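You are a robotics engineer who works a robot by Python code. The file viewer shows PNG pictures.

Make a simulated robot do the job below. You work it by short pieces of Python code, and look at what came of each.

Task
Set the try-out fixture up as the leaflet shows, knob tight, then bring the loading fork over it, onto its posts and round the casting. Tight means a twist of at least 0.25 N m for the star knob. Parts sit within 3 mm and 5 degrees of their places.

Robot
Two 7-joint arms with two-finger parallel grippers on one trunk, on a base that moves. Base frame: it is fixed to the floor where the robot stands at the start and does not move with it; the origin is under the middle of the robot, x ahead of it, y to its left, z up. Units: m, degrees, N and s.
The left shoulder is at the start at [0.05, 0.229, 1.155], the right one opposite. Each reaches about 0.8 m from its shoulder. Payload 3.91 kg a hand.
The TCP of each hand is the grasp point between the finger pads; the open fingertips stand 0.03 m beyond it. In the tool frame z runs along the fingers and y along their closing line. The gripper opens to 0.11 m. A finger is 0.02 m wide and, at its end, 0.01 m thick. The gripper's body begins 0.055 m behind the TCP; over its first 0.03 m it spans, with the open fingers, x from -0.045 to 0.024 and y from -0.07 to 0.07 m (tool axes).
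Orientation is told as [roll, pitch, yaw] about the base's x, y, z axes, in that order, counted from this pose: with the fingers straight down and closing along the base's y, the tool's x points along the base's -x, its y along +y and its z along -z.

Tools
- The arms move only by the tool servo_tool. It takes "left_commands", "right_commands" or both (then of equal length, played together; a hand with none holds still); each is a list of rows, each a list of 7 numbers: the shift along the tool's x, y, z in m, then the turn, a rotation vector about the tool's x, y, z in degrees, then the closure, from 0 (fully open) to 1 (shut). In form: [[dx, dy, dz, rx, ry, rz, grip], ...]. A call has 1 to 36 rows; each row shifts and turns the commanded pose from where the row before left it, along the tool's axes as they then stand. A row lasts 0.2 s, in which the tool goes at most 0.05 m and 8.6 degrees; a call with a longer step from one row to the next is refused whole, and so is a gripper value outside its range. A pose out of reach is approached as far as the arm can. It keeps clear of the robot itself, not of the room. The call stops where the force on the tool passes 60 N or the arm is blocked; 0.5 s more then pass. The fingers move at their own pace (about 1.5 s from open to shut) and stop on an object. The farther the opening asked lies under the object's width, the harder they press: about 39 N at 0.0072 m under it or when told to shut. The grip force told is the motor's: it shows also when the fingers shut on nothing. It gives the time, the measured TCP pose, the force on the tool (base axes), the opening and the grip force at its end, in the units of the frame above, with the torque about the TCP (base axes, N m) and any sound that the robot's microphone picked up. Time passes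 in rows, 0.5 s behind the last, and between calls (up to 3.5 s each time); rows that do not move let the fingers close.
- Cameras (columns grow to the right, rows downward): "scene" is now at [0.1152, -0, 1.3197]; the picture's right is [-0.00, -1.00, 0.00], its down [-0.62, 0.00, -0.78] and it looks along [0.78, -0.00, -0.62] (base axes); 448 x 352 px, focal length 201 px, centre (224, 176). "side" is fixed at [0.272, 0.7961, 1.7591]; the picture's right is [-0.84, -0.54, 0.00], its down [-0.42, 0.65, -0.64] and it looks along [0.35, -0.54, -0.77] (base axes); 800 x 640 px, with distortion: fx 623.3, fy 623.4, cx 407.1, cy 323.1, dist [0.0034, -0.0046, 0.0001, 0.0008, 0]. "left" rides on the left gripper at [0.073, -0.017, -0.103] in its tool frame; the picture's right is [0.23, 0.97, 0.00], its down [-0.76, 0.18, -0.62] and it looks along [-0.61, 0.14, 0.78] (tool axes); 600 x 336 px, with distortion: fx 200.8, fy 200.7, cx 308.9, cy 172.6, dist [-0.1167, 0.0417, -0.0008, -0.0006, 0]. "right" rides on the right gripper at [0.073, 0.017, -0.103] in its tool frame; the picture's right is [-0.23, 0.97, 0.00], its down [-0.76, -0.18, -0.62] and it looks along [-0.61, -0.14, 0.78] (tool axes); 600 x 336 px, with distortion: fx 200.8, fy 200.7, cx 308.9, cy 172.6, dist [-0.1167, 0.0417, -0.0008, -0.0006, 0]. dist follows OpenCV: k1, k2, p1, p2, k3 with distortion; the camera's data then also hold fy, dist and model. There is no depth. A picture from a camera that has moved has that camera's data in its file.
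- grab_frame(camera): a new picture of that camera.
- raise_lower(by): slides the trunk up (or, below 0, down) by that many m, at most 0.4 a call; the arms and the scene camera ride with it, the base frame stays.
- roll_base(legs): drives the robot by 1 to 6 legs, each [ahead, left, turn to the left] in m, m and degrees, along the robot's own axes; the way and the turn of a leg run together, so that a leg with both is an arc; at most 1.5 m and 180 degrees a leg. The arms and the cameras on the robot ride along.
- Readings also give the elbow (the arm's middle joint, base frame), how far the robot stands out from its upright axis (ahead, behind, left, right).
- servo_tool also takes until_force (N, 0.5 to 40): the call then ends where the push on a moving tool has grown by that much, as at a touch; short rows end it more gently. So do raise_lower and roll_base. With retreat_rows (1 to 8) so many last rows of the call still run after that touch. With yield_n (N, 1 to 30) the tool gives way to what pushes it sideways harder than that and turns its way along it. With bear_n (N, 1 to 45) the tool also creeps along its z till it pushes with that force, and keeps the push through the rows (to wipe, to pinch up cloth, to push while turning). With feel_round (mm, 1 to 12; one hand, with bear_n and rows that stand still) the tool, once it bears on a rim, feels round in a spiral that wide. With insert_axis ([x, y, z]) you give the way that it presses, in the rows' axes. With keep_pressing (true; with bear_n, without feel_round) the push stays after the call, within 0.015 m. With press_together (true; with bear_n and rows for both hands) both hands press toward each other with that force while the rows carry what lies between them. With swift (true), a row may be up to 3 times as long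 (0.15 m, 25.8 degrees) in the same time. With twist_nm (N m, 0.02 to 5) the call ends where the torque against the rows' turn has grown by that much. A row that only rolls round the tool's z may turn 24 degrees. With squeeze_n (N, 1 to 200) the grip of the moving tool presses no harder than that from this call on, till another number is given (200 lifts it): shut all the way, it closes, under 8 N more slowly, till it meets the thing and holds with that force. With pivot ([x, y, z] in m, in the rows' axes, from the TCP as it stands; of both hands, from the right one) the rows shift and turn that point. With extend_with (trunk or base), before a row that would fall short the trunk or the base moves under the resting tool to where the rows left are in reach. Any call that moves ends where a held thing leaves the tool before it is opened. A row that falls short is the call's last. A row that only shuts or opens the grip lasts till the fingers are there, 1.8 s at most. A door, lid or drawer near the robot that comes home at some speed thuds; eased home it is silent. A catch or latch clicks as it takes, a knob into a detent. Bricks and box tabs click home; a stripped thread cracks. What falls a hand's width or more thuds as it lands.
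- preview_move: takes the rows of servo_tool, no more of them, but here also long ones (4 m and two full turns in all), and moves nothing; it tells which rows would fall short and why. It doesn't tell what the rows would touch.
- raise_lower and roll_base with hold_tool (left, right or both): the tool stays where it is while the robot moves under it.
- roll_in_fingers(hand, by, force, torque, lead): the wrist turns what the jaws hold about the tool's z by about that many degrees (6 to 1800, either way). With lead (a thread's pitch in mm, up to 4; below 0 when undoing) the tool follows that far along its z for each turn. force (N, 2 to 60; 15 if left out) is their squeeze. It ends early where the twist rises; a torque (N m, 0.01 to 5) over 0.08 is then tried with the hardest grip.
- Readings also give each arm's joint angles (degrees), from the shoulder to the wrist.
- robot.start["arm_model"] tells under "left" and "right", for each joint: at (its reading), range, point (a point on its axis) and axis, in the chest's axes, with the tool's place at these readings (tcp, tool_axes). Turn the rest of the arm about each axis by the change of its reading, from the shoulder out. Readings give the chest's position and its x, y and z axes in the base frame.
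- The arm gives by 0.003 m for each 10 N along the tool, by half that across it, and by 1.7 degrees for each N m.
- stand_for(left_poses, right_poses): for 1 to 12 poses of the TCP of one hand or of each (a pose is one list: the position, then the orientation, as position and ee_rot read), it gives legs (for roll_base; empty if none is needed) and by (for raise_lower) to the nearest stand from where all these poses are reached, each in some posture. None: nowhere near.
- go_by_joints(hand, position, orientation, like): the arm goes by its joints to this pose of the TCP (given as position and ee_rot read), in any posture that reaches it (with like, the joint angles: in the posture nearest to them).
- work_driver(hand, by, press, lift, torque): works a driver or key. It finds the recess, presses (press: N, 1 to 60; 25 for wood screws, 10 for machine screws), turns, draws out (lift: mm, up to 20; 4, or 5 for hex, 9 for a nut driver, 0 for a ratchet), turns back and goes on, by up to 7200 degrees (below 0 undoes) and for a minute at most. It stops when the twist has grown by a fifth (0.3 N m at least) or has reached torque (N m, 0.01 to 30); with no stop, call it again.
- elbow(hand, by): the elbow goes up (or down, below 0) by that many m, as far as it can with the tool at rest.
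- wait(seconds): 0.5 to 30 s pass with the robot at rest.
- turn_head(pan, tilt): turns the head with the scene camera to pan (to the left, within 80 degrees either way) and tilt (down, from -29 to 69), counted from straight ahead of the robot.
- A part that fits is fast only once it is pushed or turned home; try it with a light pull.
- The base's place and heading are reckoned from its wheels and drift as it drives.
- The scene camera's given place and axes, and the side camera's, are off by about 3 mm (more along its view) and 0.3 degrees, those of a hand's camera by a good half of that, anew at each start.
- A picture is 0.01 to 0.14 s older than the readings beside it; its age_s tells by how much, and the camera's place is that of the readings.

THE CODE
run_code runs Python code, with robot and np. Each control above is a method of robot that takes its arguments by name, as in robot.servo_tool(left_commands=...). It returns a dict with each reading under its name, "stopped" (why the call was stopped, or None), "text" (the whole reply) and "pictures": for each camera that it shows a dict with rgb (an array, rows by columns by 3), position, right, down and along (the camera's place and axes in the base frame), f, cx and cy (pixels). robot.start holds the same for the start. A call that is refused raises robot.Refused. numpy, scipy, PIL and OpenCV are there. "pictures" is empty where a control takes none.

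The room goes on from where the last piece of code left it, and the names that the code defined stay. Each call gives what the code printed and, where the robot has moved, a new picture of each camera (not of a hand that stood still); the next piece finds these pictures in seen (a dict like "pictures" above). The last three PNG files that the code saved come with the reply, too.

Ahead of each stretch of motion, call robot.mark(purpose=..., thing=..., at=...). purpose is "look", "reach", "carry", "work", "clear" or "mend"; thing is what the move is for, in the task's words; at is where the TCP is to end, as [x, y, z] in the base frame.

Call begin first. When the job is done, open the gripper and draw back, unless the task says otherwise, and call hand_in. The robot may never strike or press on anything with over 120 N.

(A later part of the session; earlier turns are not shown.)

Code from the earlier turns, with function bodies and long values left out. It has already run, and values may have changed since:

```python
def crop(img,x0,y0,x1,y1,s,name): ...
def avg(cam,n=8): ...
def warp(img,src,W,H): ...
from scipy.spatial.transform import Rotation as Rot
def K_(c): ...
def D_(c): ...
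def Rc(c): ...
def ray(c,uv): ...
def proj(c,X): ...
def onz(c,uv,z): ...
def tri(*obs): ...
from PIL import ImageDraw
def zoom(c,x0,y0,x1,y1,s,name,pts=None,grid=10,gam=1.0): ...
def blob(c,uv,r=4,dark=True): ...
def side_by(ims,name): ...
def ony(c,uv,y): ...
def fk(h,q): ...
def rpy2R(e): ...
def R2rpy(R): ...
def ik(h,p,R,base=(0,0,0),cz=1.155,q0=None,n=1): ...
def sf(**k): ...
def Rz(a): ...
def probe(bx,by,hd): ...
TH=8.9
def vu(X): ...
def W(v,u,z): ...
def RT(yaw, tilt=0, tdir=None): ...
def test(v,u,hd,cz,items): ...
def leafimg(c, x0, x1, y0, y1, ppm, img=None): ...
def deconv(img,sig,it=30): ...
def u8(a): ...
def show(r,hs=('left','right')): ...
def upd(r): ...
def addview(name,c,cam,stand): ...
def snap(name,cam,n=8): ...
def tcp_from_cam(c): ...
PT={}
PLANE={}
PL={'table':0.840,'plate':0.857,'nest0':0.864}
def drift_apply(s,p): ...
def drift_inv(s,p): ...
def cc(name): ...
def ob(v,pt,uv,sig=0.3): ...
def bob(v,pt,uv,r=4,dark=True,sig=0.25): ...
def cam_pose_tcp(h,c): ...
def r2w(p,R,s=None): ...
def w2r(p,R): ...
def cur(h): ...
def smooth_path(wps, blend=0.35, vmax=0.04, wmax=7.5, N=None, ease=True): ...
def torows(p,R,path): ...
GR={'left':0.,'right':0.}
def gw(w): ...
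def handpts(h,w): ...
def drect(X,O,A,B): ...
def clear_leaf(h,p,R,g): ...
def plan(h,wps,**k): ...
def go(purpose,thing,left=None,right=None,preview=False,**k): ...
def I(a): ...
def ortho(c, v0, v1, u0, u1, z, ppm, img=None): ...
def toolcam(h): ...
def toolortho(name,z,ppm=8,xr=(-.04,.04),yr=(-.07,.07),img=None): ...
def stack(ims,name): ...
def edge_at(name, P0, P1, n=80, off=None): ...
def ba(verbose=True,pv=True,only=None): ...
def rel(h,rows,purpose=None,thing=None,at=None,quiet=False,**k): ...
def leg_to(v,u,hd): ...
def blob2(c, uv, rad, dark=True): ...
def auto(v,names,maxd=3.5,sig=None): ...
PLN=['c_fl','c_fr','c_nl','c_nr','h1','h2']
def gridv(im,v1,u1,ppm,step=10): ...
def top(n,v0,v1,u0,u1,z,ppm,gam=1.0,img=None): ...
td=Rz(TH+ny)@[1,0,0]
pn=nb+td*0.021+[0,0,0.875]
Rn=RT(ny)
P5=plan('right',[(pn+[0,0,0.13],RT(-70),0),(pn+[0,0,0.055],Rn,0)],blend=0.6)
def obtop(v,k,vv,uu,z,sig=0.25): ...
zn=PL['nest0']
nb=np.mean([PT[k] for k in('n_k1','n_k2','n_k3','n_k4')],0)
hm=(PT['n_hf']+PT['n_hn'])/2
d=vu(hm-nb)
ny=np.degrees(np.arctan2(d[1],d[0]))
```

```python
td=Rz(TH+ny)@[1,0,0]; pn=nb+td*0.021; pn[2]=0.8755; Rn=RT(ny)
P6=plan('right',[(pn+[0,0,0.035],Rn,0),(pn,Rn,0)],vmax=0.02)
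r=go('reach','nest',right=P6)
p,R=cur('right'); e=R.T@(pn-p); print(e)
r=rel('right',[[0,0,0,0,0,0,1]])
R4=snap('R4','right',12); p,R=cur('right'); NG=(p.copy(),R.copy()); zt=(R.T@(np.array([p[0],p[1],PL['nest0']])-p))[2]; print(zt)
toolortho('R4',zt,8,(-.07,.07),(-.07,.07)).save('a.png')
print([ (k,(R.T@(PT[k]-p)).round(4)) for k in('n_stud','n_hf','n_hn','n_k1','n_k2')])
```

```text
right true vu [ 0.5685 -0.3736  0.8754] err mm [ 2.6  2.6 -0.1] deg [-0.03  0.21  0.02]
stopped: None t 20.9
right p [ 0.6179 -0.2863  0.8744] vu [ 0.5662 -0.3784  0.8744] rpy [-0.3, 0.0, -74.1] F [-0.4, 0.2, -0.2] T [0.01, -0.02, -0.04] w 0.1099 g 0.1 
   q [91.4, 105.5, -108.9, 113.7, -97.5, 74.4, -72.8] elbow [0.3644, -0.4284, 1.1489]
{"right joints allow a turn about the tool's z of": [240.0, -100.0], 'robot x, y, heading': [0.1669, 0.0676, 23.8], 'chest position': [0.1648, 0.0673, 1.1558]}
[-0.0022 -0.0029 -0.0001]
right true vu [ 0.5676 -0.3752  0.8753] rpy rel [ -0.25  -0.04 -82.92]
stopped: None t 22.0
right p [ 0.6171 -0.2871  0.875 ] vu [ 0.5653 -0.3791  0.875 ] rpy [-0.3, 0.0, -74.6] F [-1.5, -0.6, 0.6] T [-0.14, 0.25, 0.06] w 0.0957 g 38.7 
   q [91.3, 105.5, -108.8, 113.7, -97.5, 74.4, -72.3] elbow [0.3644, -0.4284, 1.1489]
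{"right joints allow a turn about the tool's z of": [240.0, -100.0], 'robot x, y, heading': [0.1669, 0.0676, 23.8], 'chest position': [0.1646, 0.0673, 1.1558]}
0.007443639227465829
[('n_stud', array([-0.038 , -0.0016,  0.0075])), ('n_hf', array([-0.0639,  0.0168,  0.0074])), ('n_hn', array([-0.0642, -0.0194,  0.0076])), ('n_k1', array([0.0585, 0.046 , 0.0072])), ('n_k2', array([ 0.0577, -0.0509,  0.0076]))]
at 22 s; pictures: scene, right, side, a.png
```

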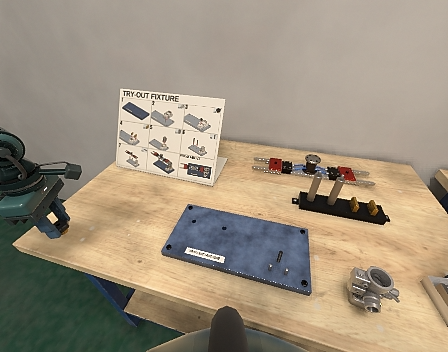

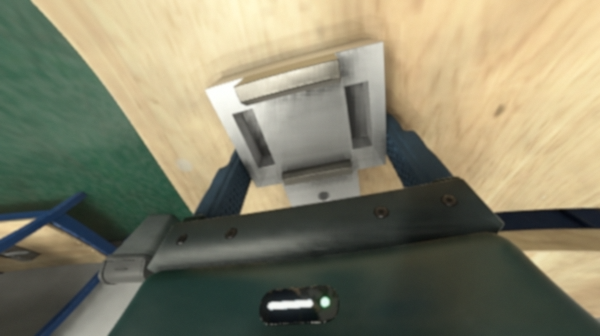

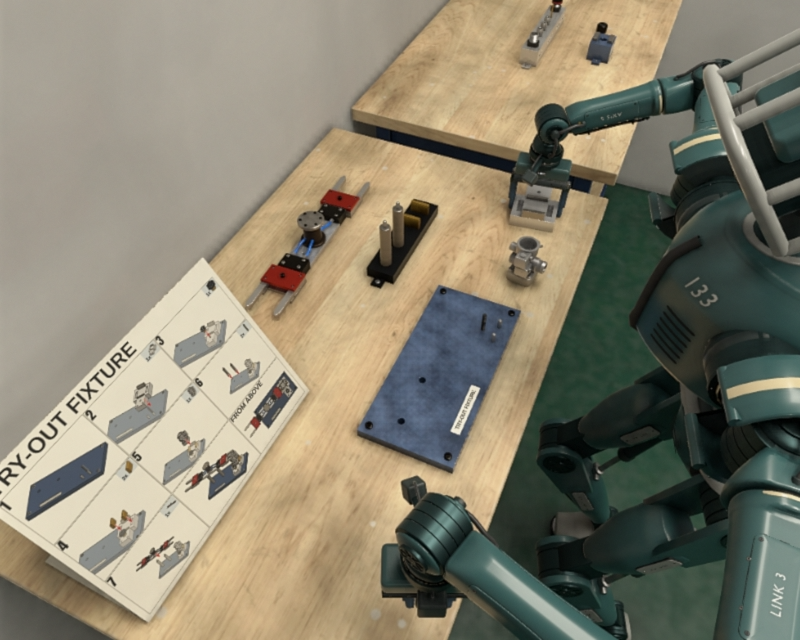

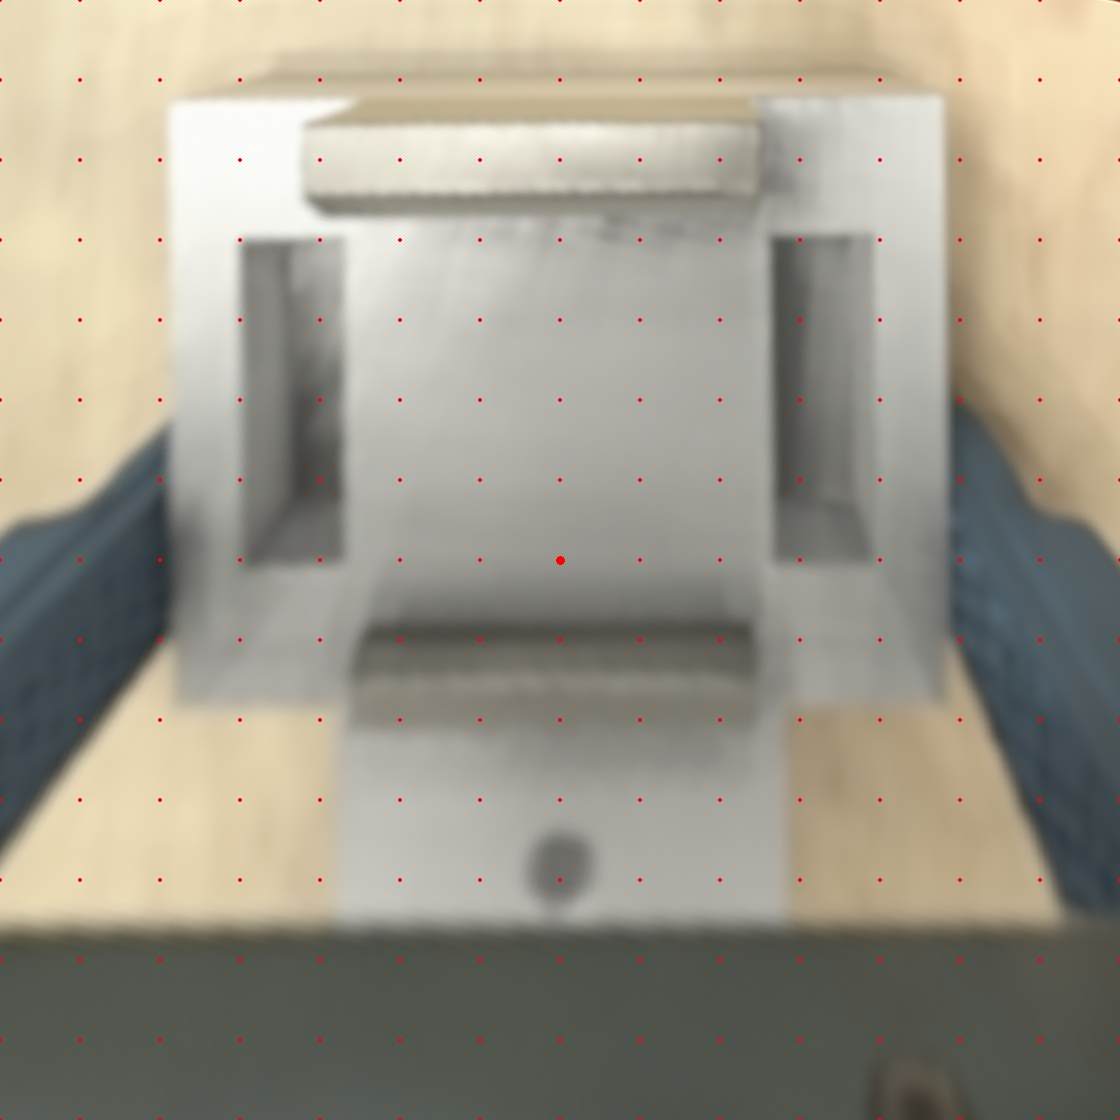

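```python
CMD={}
CMD['right']=(P6[0][-1][0]+W(0.0023,0.0014,-0.0005),Rn)
p,R=cur('right'); print('C-T',vu(CMD['right'][0]-p))
def planC(h,wps,**k):
    p,R=CMD[h]; path=smooth_path([(p,R,GR[h])]+wps,**k); return path,torows(p,R,path)
def track(h,rows):
    if h not in CMD: return
    p,R=CMD[h]
    for x in rows: p=p+R@np.array(x[:3]); R=R@Rot.from_rotvec(np.radians(x[3:6])).as_matrix()
    CMD[h]=(p,R)
_go=go;_rel=rel
def go(purpose,thing,left=None,right=None,preview=False,**k):
    r=_go(purpose,thing,left,right,preview,**k)
    if r is not None:
        for h,x in (('left',left),('right',right)):
            if x:
                track(h,x[1])
                if r['stopped'] or k.get('bear_n') or k.get('yield_n') or h not in CMD: CMD[h]=cur(h)
    return r
def rel(h,rows,*a,**k):
    r=_rel(h,rows,*a,**k); track(h,rows)
    if r['stopped'] or k.get('bear_n') or k.get('yield_n') or h not in CMD: CMD[h]=cur(h)
    return r
STUD=W(0.5576,0.0115,0.901)
Rp=RT(179.7); pp=STUD-Rp@np.array([-0.0383,0,0]); pp[2]=0.947
P7=planC('right',[(np.r_[CMD['right'][0][:2],0.995],RT(-86),1,0.6),(np.r_[pp[:2],0.995]+W(0,-0.05,0),Rp,1,0.7),(pp,Rp,1)])
print([vu(x[0]).round(3).tolist() for x in P7[0]])
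go('carry','nest',right=P7,preview=True)
```

```text
C-T [ 0.0006  0.0004 -0.0003]
[[0.568, -0.375, 0.889], [0.568, -0.375, 0.916], [0.568, -0.373, 0.951], [0.569, -0.363, 0.976], [0.57, -0.348, 0.991], [0.572, -0.325, 0.995], [0.574, -0.299, 0.995], [0.577, -0.273, 0.995], [0.579, -0.247, 0.995], [0.581, -0.222, 0.995], [0.583, -0.196, 0.995], [0.585, -0.17, 0.995], [0.587, -0.144, 0.995], [0.589, -0.119, 0.995], [0.591, -0.093, 0.995], [0.594, -0.067, 0.995], [0.595, -0.041, 0.988], [0.596, -0.013, 0.97], [0.596, 0.003, 0.955], [0.596, 0.011, 0.947]]
20 rows: every row is in reach
at 22 s; pictures: scene, side
```

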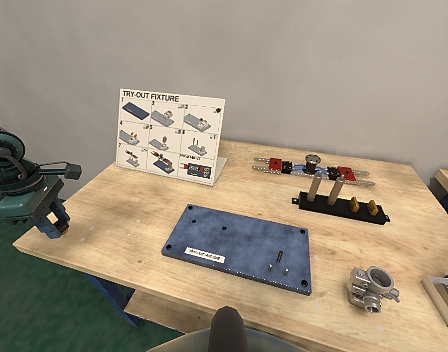

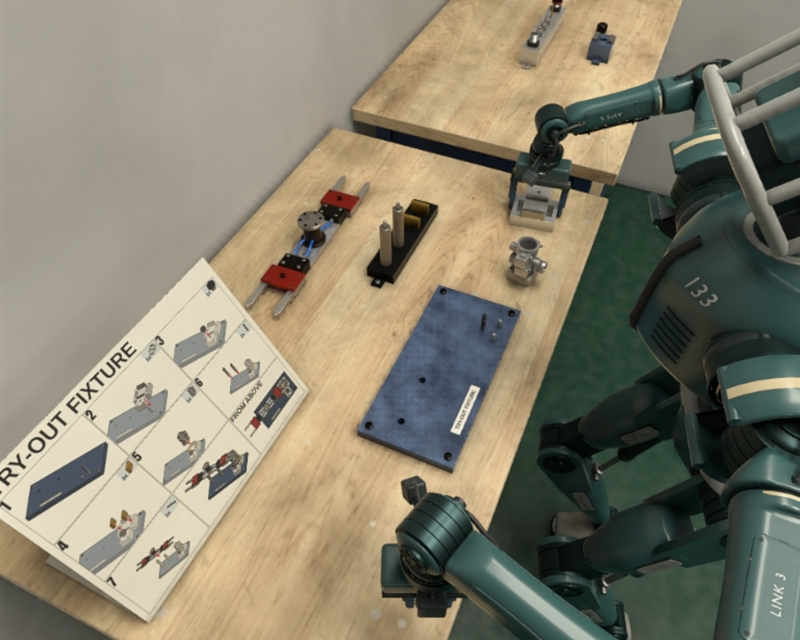

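```python
pp[2]=0.951
P7=planC('right',[(np.r_[CMD['right'][0][:2],0.995],RT(-86),1,0.6),(np.r_[pp[:2],0.995]+W(0,-0.04,0),Rp,1,0.7),(pp,Rp,1)])
r=go('carry','nest',right=P7)
R5=snap('R5','right',12); S5=snap('S5','side',10); C5=snap('C5','scene',10)
auto('R5',['c_fr','h1','h2']); auto('C5',['c_nr','c_nl','c_fl','h1','h2'])
toolortho('R5',zt,8,(-.07,.07),(-.07,.07)).save('a.png')
side_by([zoom(S5,440,230,540,350,7,None),zoom(C5,240,190,340,295,8,None)],'b.png')
```

```text
right true vu [0.5995 0.0106 0.9506] err mm [ 3.6 -0.7 -0.4] deg [-0.05  0.15 -0.18]
stopped: None t 26.6
right p [0.5913 0.0977 0.9513] vu [0.5993 0.005  0.9513] rpy [0.0, 0.0, -172.2] F [0.3, 0.3, -8.1] T [0.0, 0.02, -0.01] w 0.0957 g 38.2 
   q [93.0, 41.8, -96.2, 114.2, -89.6, 85.2, 88.1] elbow [0.6029, -0.2023, 1.1644]
{"right joints allow a turn about the tool's z of": [80.0, -260.0], 'robot x, y, heading': [0.1669, 0.0676, 23.8], 'chest position': [0.1647, 0.0662, 1.1553]}
R5 c_fr [364.7  23.8] [-1.6 -0.3] 
R5 h1 [113.7 145.6] [-1.9 -0.5] 
R5 h2 [174.6 128.4] [-1.4 -0.3] 
C5 c_nr [303.9 282.2] [0.4 0.4] 
C5 c_nl [168.1 246.2] [-0.   0.2] 
C5 c_fl [189.8 206.8] [ 0.  -0.1] 
C5 h1 [193.3 220.6] [0.2 0. ] 
C5 h2 [223.5 227.5] [0.1 0.1]
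at 27 s; pictures: scene, right, side, a.png, b.png
```

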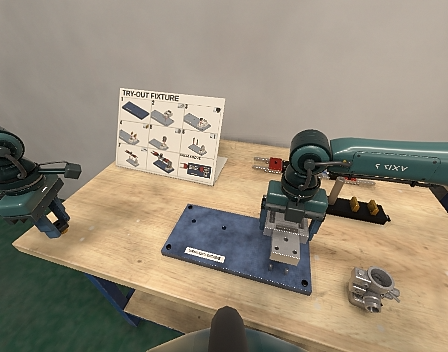

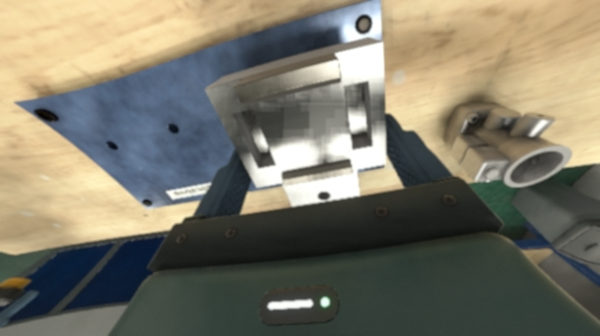

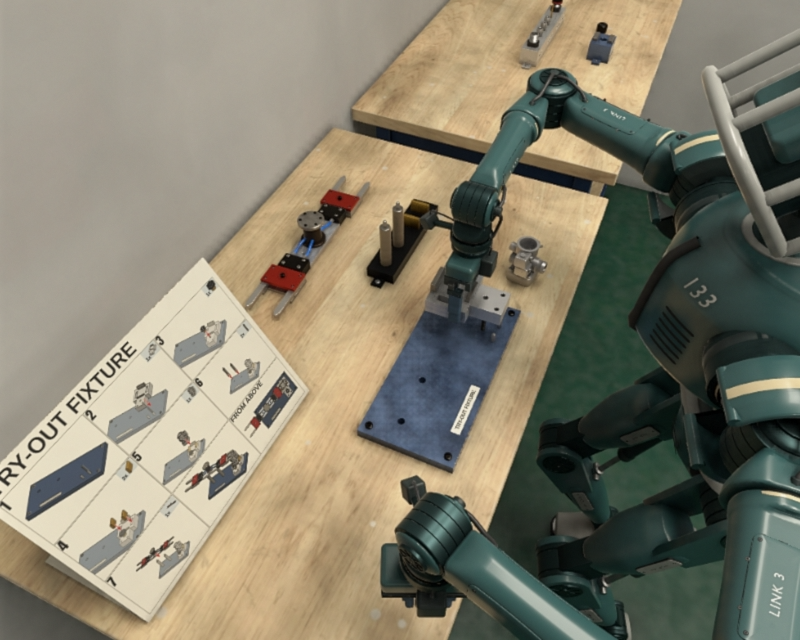

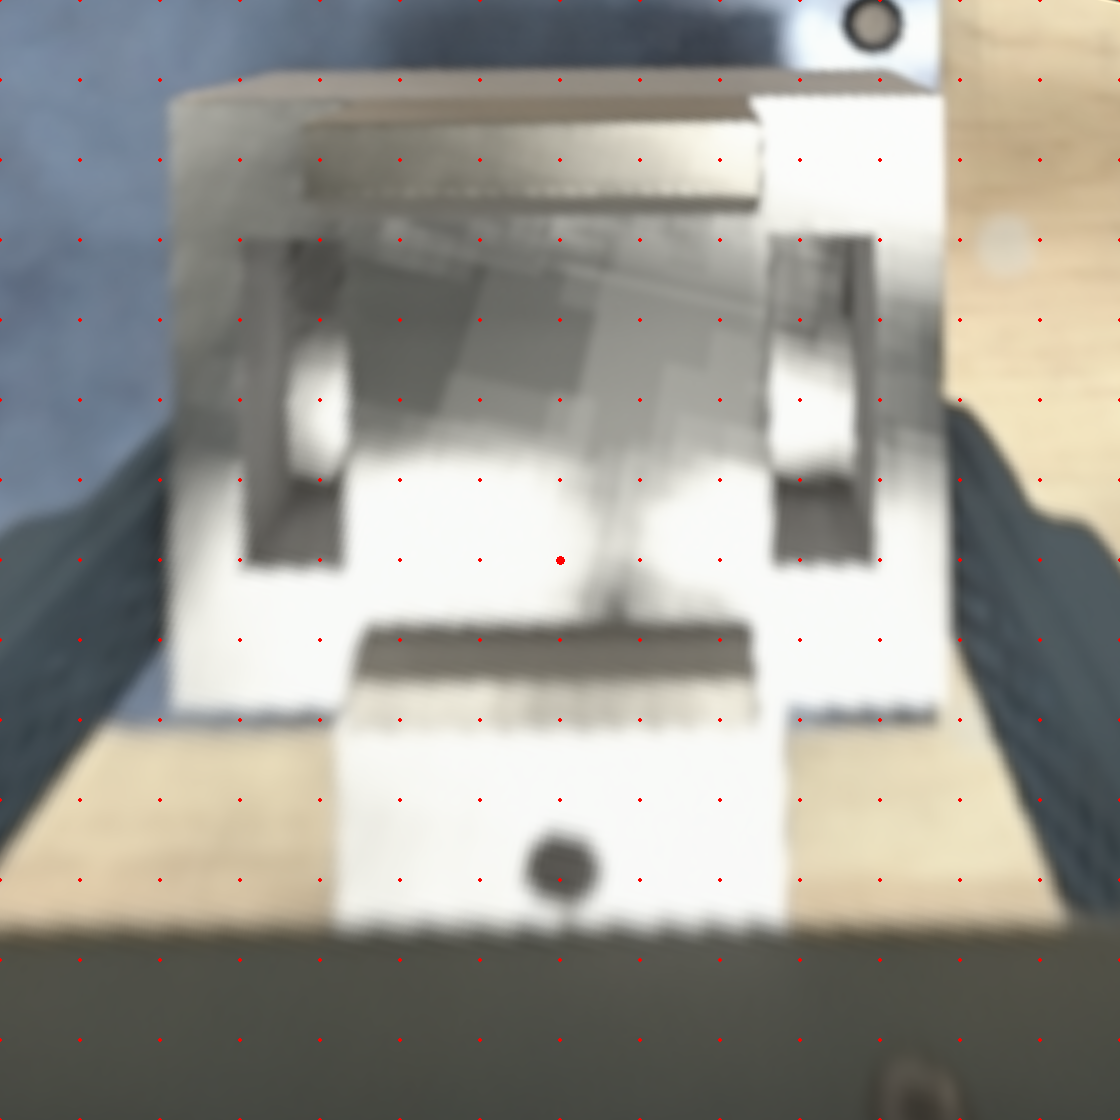

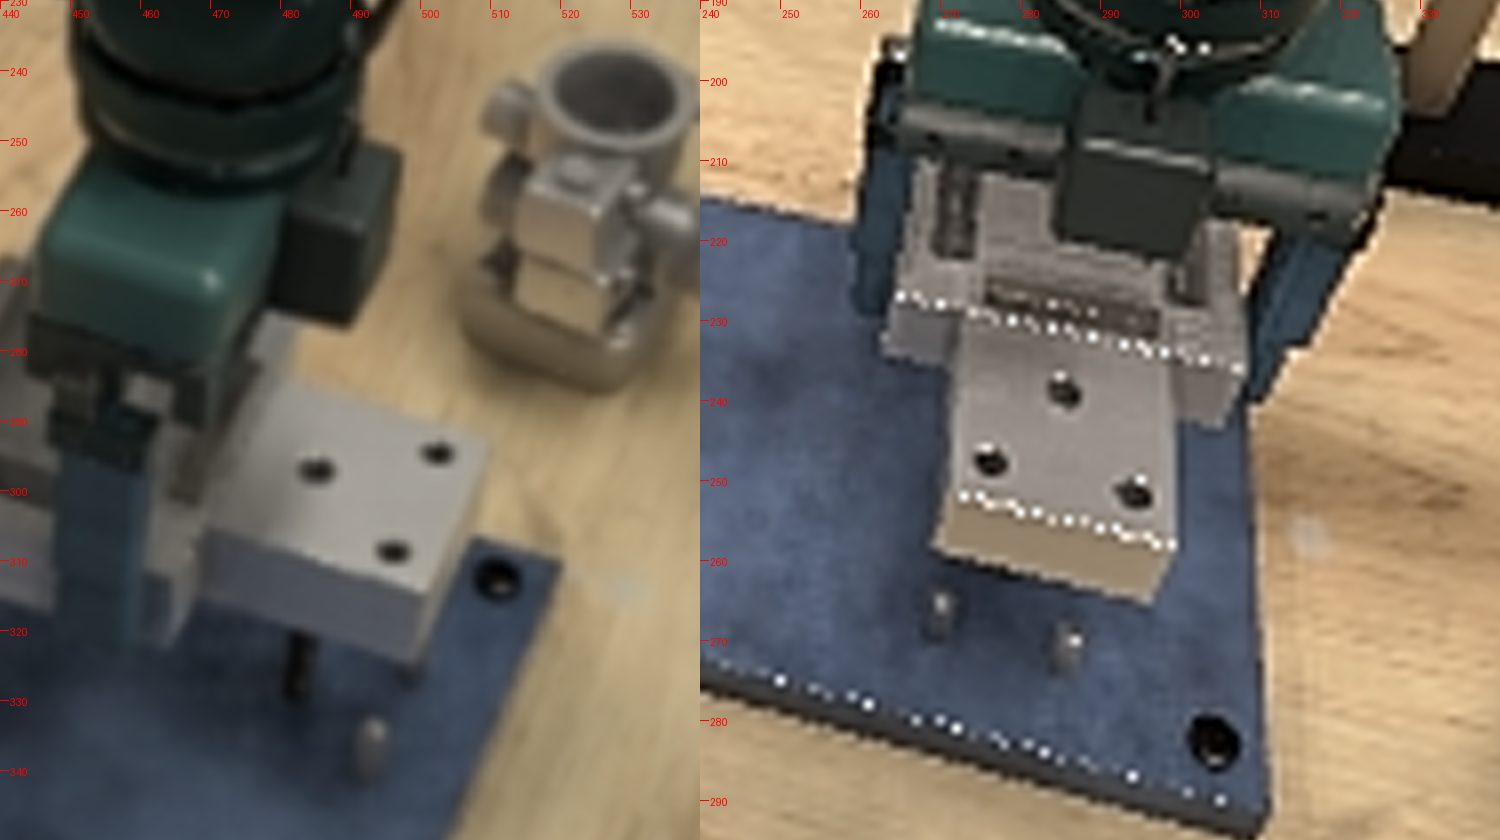

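```python
auto('R5',['c_fl','c_nl'],sig=0.6)
for k,s,c_ in (('m_stud',(485.3,297.2),(285.5,239)),('m_L',(496.2,308.7),(276.3,247.6)),('m_R',(502.5,294.7),(294.4,251.8))):
    ob('S5',k,blob2(S5,s,2.2),0.25); ob('C5',k,blob2(C5,c_,2),0.4)
ob('R5','m_stud',proj(toolcam('right'),[-0.0385,0.0003,zt]),0.25)
ob('C5','pinL_top',(270.2,265.2),0.5); ob('C5','pinR_top',(286.2,269.8),0.5); ob('R5','sp4',(398.5,76),0.8)
ba(only=['R5','S5','C5'])
for k in ('m_stud','m_L','m_R','stud_top','pinL_top','pinR_top','h1','h2','c_fr','c_nr','c_fl','c_nl'): print(k,vu(PT[k]))
p,R=cur('right'); print(vu(p),R2rpy(Rz(-TH)@R),vu(p+R@[-0.0385,0.0003,zt]))
ims=[top(n,0.51,0.58,-0.03,0.05,z,7) for n,z in (('R2',0.877),('L1',0.877),('R2',0.8995),('L1',0.8995))]
side_by(ims[:2],'a.png'); side_by(ims[2:],'b.png')
```

```text
R5 c_fl [ 49.5 115.7] [-3.3 -1.1] 
R5 c_nl [148.1 202.3] [-1.1 -0.7] 
chi2 111.4 n 254
side [ 0.  -0.8 -0.7] [0.1  0.18 0.06] scene [-0.7 -0.2 -0.7] [-0.11  0.07  0.02] left [ 0.1 -0.1 -2.9] [-0.03  0.02  0.13] right [-2.2 -0.1 -0.8] [-0.27 -0.04 -0.04]
drift 1 [ 0.4 -4.5] -0.46
drift 2 [-0.5  3. ] 0.63
{'table': 0.8393, 'plate': 0.8593, 'nest0': 0.8679, 'screw': 0.861}
C5 10 rms 0.17 []
R5 7 rms 0.26 []
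S5 3 rms 0.05 []
m_stud [0.5616 0.0097 0.9439]
m_L [0.5354 0.027  0.9427]
m_R [ 0.5354 -0.0088  0.9434]
stud_top [0.5582 0.0114 0.9001]
pinL_top [0.5318 0.0299 0.878 ]
pinR_top [ 0.532  -0.0063  0.877 ]
h1 [0.6169 0.2529 0.8593]
h2 [0.6167 0.1628 0.8593]
c_fr [ 0.6612 -0.0477  0.861 ]
c_nr [ 0.5214 -0.0472  0.861 ]
c_fl [0.6623 0.2828 0.861 ]
c_nl [0.5226 0.2831 0.861 ]
[0.5994 0.0105 0.9506] [  0.0469  -0.1485 179.5569] [0.5609 0.0105 0.9432]
at 27 s; pictures: a.png, b.png
```

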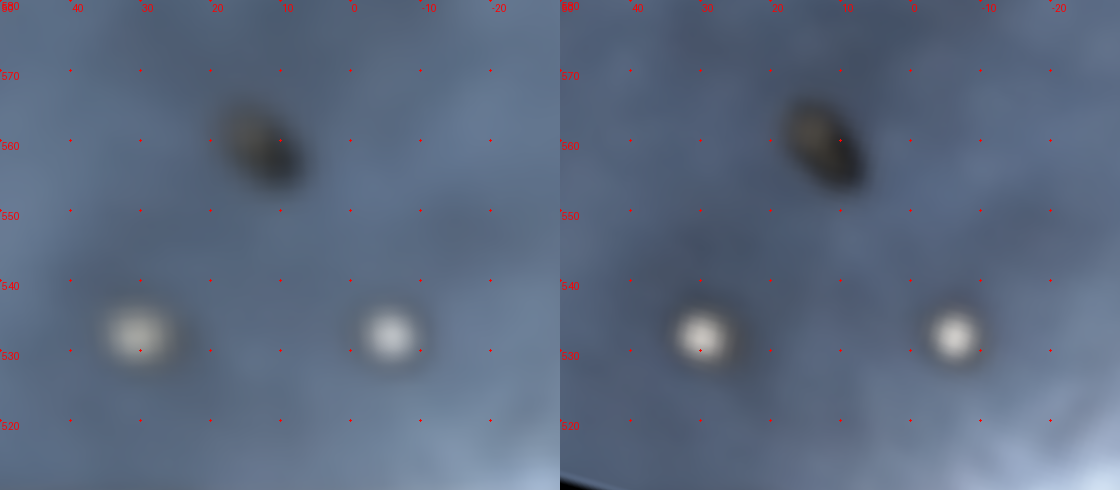

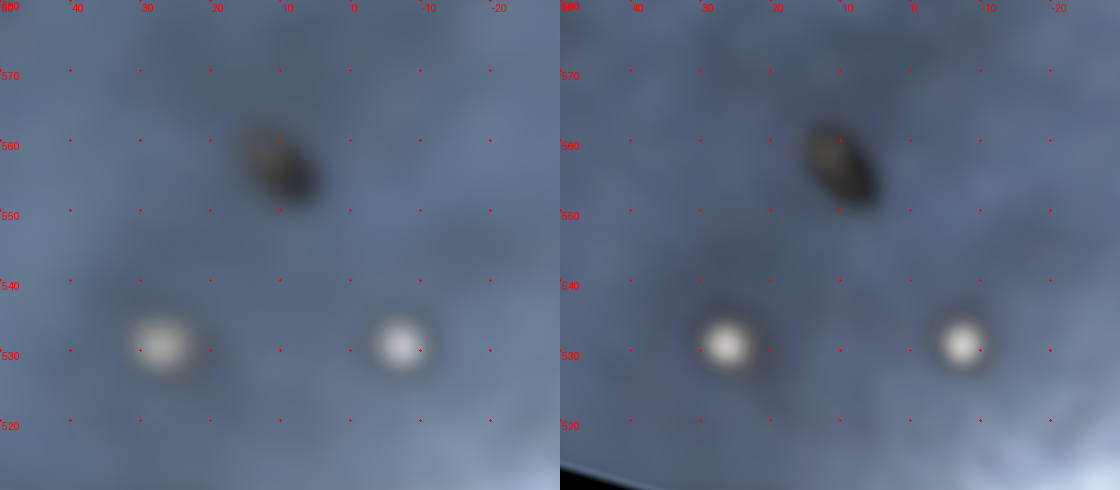

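```python
def wrows(h,dvu,n=1,g=None,rot=None):
    p,R=cur(h); d=R.T@(Rz(TH)@np.array(dvu,float))/n; rv=np.zeros(3) if rot is None else R.T@(Rz(TH)@np.array(rot,float))/n
    return [list(d)+list(rv)+[GR[h] if g is None else g] for _ in range(n)]
p,R=cur('right'); tgtN=vu(p)+[-0.0033,0.002,0]; print(tgtN)
r=rel('right',wrows('right',[-0.0033,0.002,-0.009],2),'carry','nest')
p,R=cur('right'); print((tgtN-vu(p))*1000)
```

```text
[0.5961 0.0125 0.9506]
right true vu [0.5954 0.0123 0.9423] rpy rel [  0.07  -0.07 179.67]
stopped: None t 27.3
right p [0.5879 0.1012 0.9435] vu [0.5965 0.009  0.9435] rpy [0.0, 0.0, -172.2] F [1.1, 0.0, -8.1] T [0.0, 0.0, 0.02] w 0.0957 g 38.6 
   q [92.1, 41.3, -96.8, 114.6, -90.7, 84.4, 89.0] elbow [0.6024, -0.2008, 1.1624]
{"right joints allow a turn about the tool's z of": [80.0, -260.0], 'robot x, y, heading': [0.1669, 0.0676, 23.8], 'chest position': [0.1647, 0.0661, 1.1553]}
[0.7508 0.1675 8.3036]
at 27 s; pictures: scene, right, side
```

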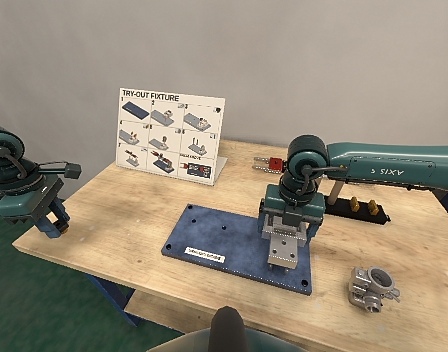

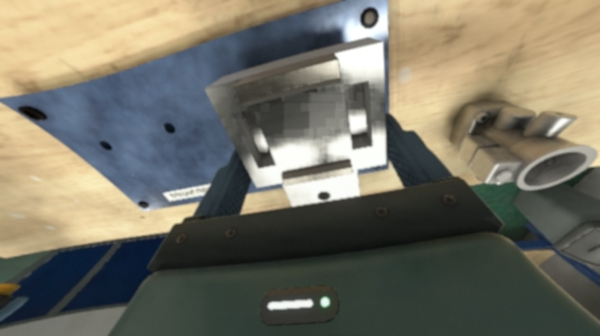

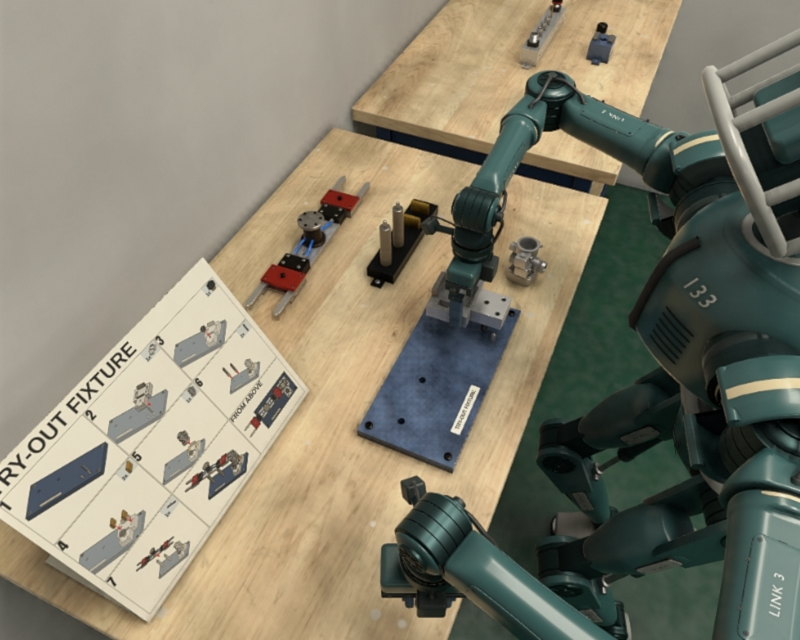

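```python
rows=wrows('right',[0.0005,0,-0.004],1)+wrows('right',[0,0,-0.046],10)
r=rel('right',rows,'carry','nest',until_force=4)
R6=snap('R6','right',6); S6=snap('S6','side',6); C6=snap('C6','scene',6)
side_by([zoom(S6,440,250,540,350,7,None),zoom(C6,240,200,340,295,8,None)],'b.png')
```

```text
right true vu [0.5949 0.0137 0.8948] rpy rel [ -0.07   0.12 179.61]
stopped: stopped in row 11 (right hand): the force on the tool changed by as much as was asked; the commanded pose now lies on the row's line, as far along as the tool got t 30.2
right p [0.5867 0.1014 0.8965] vu [0.5953 0.0094 0.8965] rpy [0.0, 0.1, -172.0] F [0.3, -0.6, -8.5] T [-0.04, -0.03, 0.08] w 0.0957 g 38.7 
   q [86.9, 40.6, -99.6, 113.2, -96.9, 80.2, 89.1] elbow [0.603, -0.1951, 1.1392]
{"right joints allow a turn about the tool's z of": [80.0, -260.0], 'robot x, y, heading': [0.1669, 0.0676, 23.8], 'chest position': [0.1647, 0.0661, 1.1553], 'stopped in row 11 (right hand)': "the force on the tool changed by as much as was asked; the commanded pose now lies on the row's line, as far along as the tool got"}
at 30 s; pictures: scene, right, side, b.png
```

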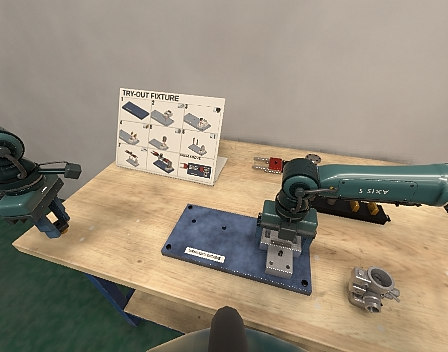

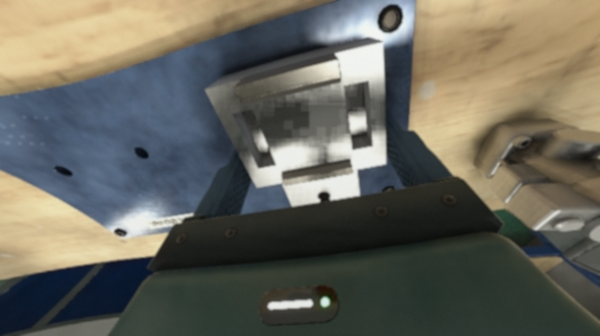

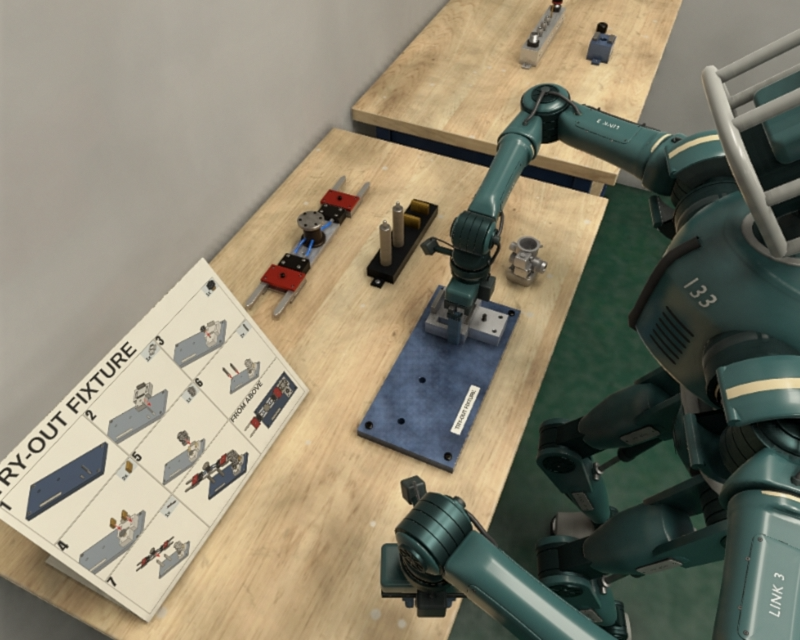

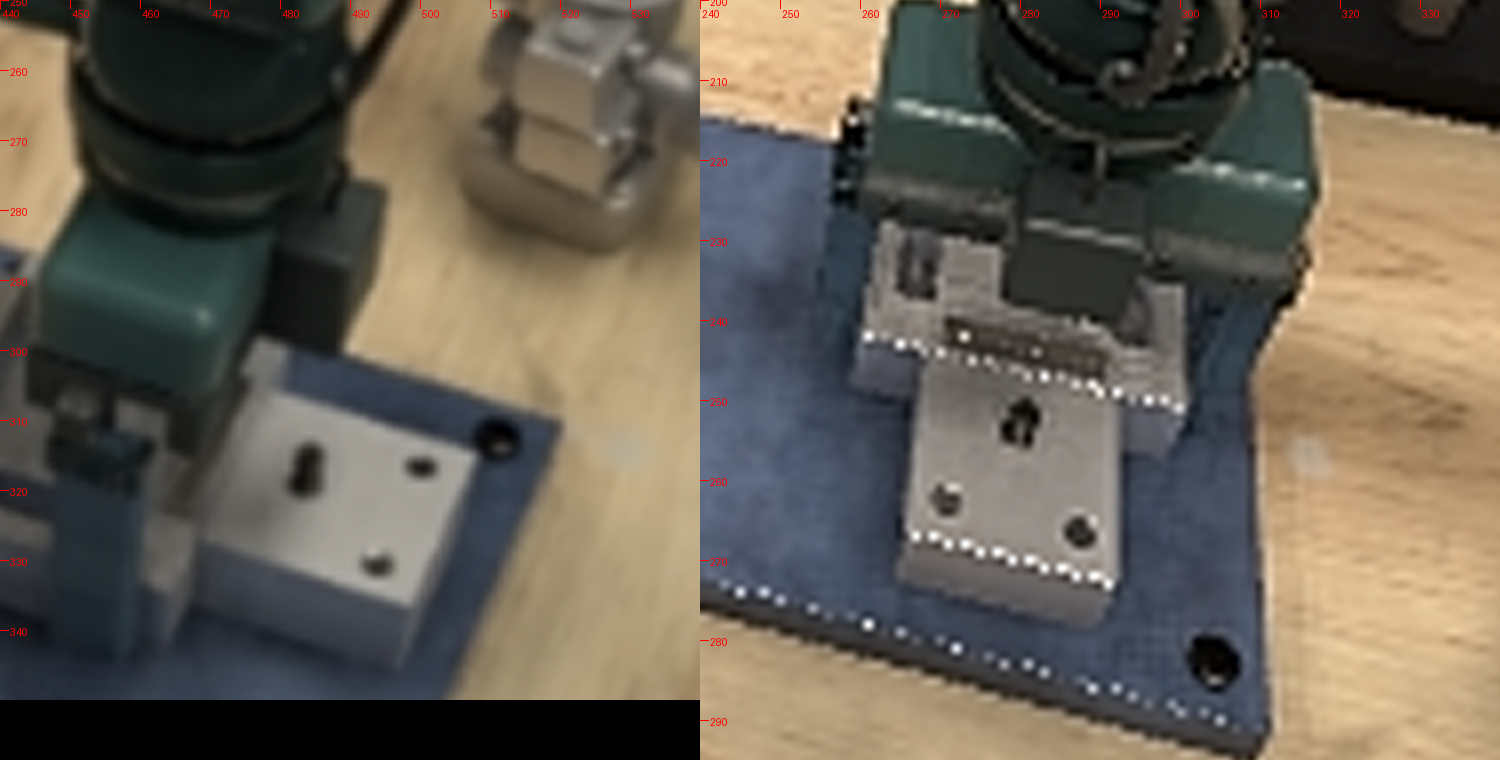

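```python
r=rel('right',[[0,0,0.0008,0,0,0,1],[0,0,0,0,0,0,0]],'clear','nest')
p,R=cur('right'); CMD['right']=(p,R)
gp=gw(0.062)
P8=plan('right',[(p+[0,0,0.075],R,0,0.6),(W(0.67,-0.13,1.015),RT(-135),gp/2,0.8),(W(0.797,-0.197,0.955),RT(-90),gp)])
pk=np.r_[STUD[:2],0.979]
P9=plan('left',[(W(0.55,0.1,0.99),RT(185),1,0.7),(pk,RT(200),1)])
hold=len(P8[1])+2-len(P9[1]); 
if hold>0: P9=([P9[0][0]]*hold+P9[0],[[0,0,0,0,0,0,1]]*hold+P9[1])
posts=[W(0.797,-0.072,0),W(0.797,-0.133,0)]
def clear_posts(h,p,R,g):
    X=p+handpts(h,0.11*(1-g))@R.T; o=[]
    for q in posts:
        dr=np.maximum(np.linalg.norm(X[:,:2]-q[:2],axis=1)-0.01,0); dz=np.maximum(X[:,2]-0.973,0); o.append(np.hypot(dr,dz).min())
    return round(min(o),3)
print([clear_posts('right',*x) for x in P8[0]]); print([round(float(np.linalg.norm(a[0]-b[0])),2) for a,b in zip(P8[0],P9[0])])
go('carry','star knob',left=P9,right=P8,preview=True)
```

```text
right true vu [0.5946 0.014  0.8945] rpy rel [ -0.09   0.16 179.62]
stopped: None t 31.2
right p [0.5864 0.1016 0.8962] vu [0.5951 0.0097 0.8962] rpy [0.0, 0.1, -172.0] F [-0.4, -0.1, -0.6] T [0.03, 0.02, 0.01] w 0.1098 g 0.1 
   q [86.8, 40.6, -99.6, 113.1, -97.0, 80.2, 89.1] elbow [0.6054, -0.1919, 1.1393]
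{"right joints allow a turn about the tool's z of": [80.0, -260.0], 'robot x, y, heading': [0.1669, 0.0676, 23.8], 'chest position': [0.1643, 0.0661, 1.1554]}
[np.float64(0.09), np.float64(0.101), np.float64(0.114), np.float64(0.115), np.float64(0.113), np.float64(0.112), np.float64(0.096), np.float64(0.077), np.float64(0.06), np.float64(0.045), np.float64(0.034), np.float64(0.03), np.float64(0.03), np.float64(0.038), np.float64(0.046), np.float64(0.046)]
[0.51, 0.51, 0.52, 0.54, 0.53, 0.52, 0.5, 0.49, 0.47, 0.46, 0.44, 0.42, 0.41, 0.39, 0.37, 0.34]
18 rows: every row is in reach
at 31 s; pictures: scene, right, side
```

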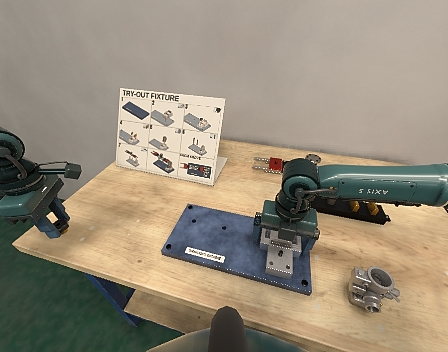

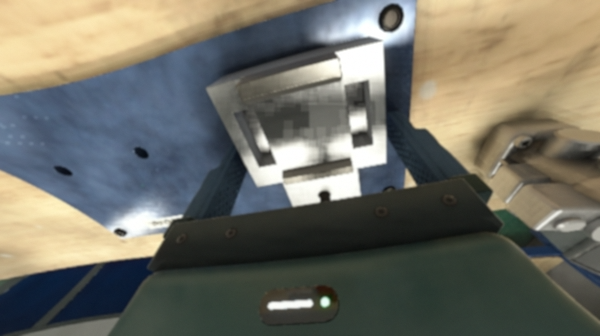

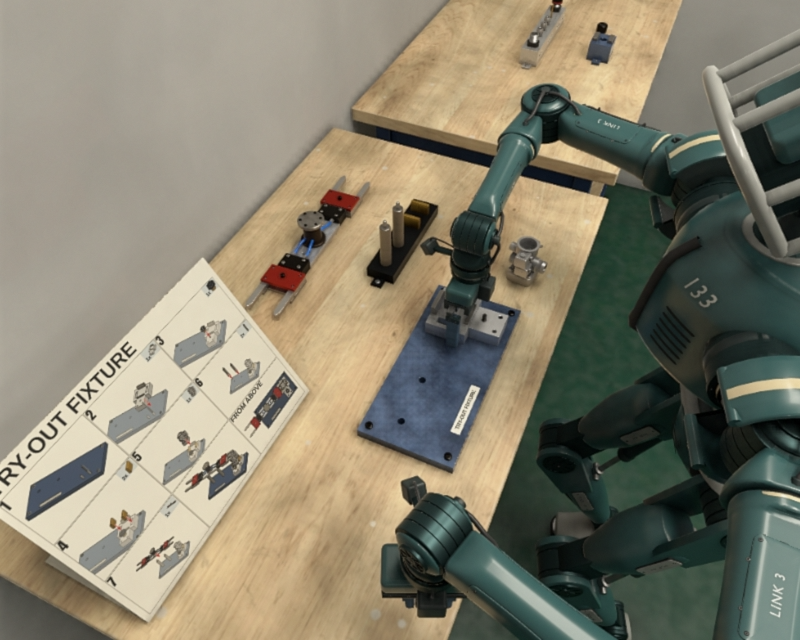

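```python
r=go('carry','star knob',left=P9,right=P8)
L7=snap('L7','left',12); R7=snap('R7','right',12); S7=snap('S7','side',8); C7=snap('C7','scene',8)
auto('L7',['c_fr','c_nr','h2','h1'])
u,v=proj(cc('L7'),STUD)
zoom(L7,220,30,400,200,7,'a.png',pts=[(u,v)],gam=0.7)
zoom(R7,200,0,420,170,6,'b.png',gam=0.7)
```

```text
left true vu [0.5594 0.01   0.9781] err mm [ 1.8 -1.5 -0.9] deg [-0.19 -0.18  0.02]
right true vu [ 0.7975 -0.1986  0.9551] err mm [ 0.5 -1.6  0.1] deg [ 0.28  0.14 -0.17]
stopped: None t 35.2
left p [0.551  0.0935 0.9786] vu [0.5588 0.0071 0.9786] rpy [0.2, 0.0, -151.7] F [-0.4, 0.8, -0.6] T [0.0, -0.01, -0.03] w 0.0354 g 39.2 
   q [94.1, -7.2, -91.6, 84.7, -85.9, 88.1, 96.2] elbow [0.4195, 0.3661, 1.1751]
right p [ 0.8169 -0.0788  0.9557] vu [ 0.7949 -0.2042  0.9557] rpy [0.0, 0.3, -81.9] F [0.7, -0.4, -1.4] T [0.0, -0.01, -0.01] w 0.0627 g 0.1 
   q [90.3, 54.1, -92.4, 71.8, -89.0, 87.9, -56.7] elbow [0.5806, -0.2638, 1.153]
{"left joints allow a turn about the tool's z of": [260.0, -70.0], "right joints allow a turn about the tool's z of": [230.0, -110.0], 'robot x, y, heading': [0.1669, 0.0676, 23.9], 'chest position': [0.1643, 0.0661, 1.1549]}
L7 c_fr [411.5  51.4] [ 3.3 -1.9] skip
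L7 c_nr [329.1 149.8] [ 4.6 -0.1] skip
L7 h2 [177.3 -72.6] None skip
L7 h1 [-327.4 -637.4] None skip
at 35 s; pictures: scene, right, left, side, a.png, b.png
```

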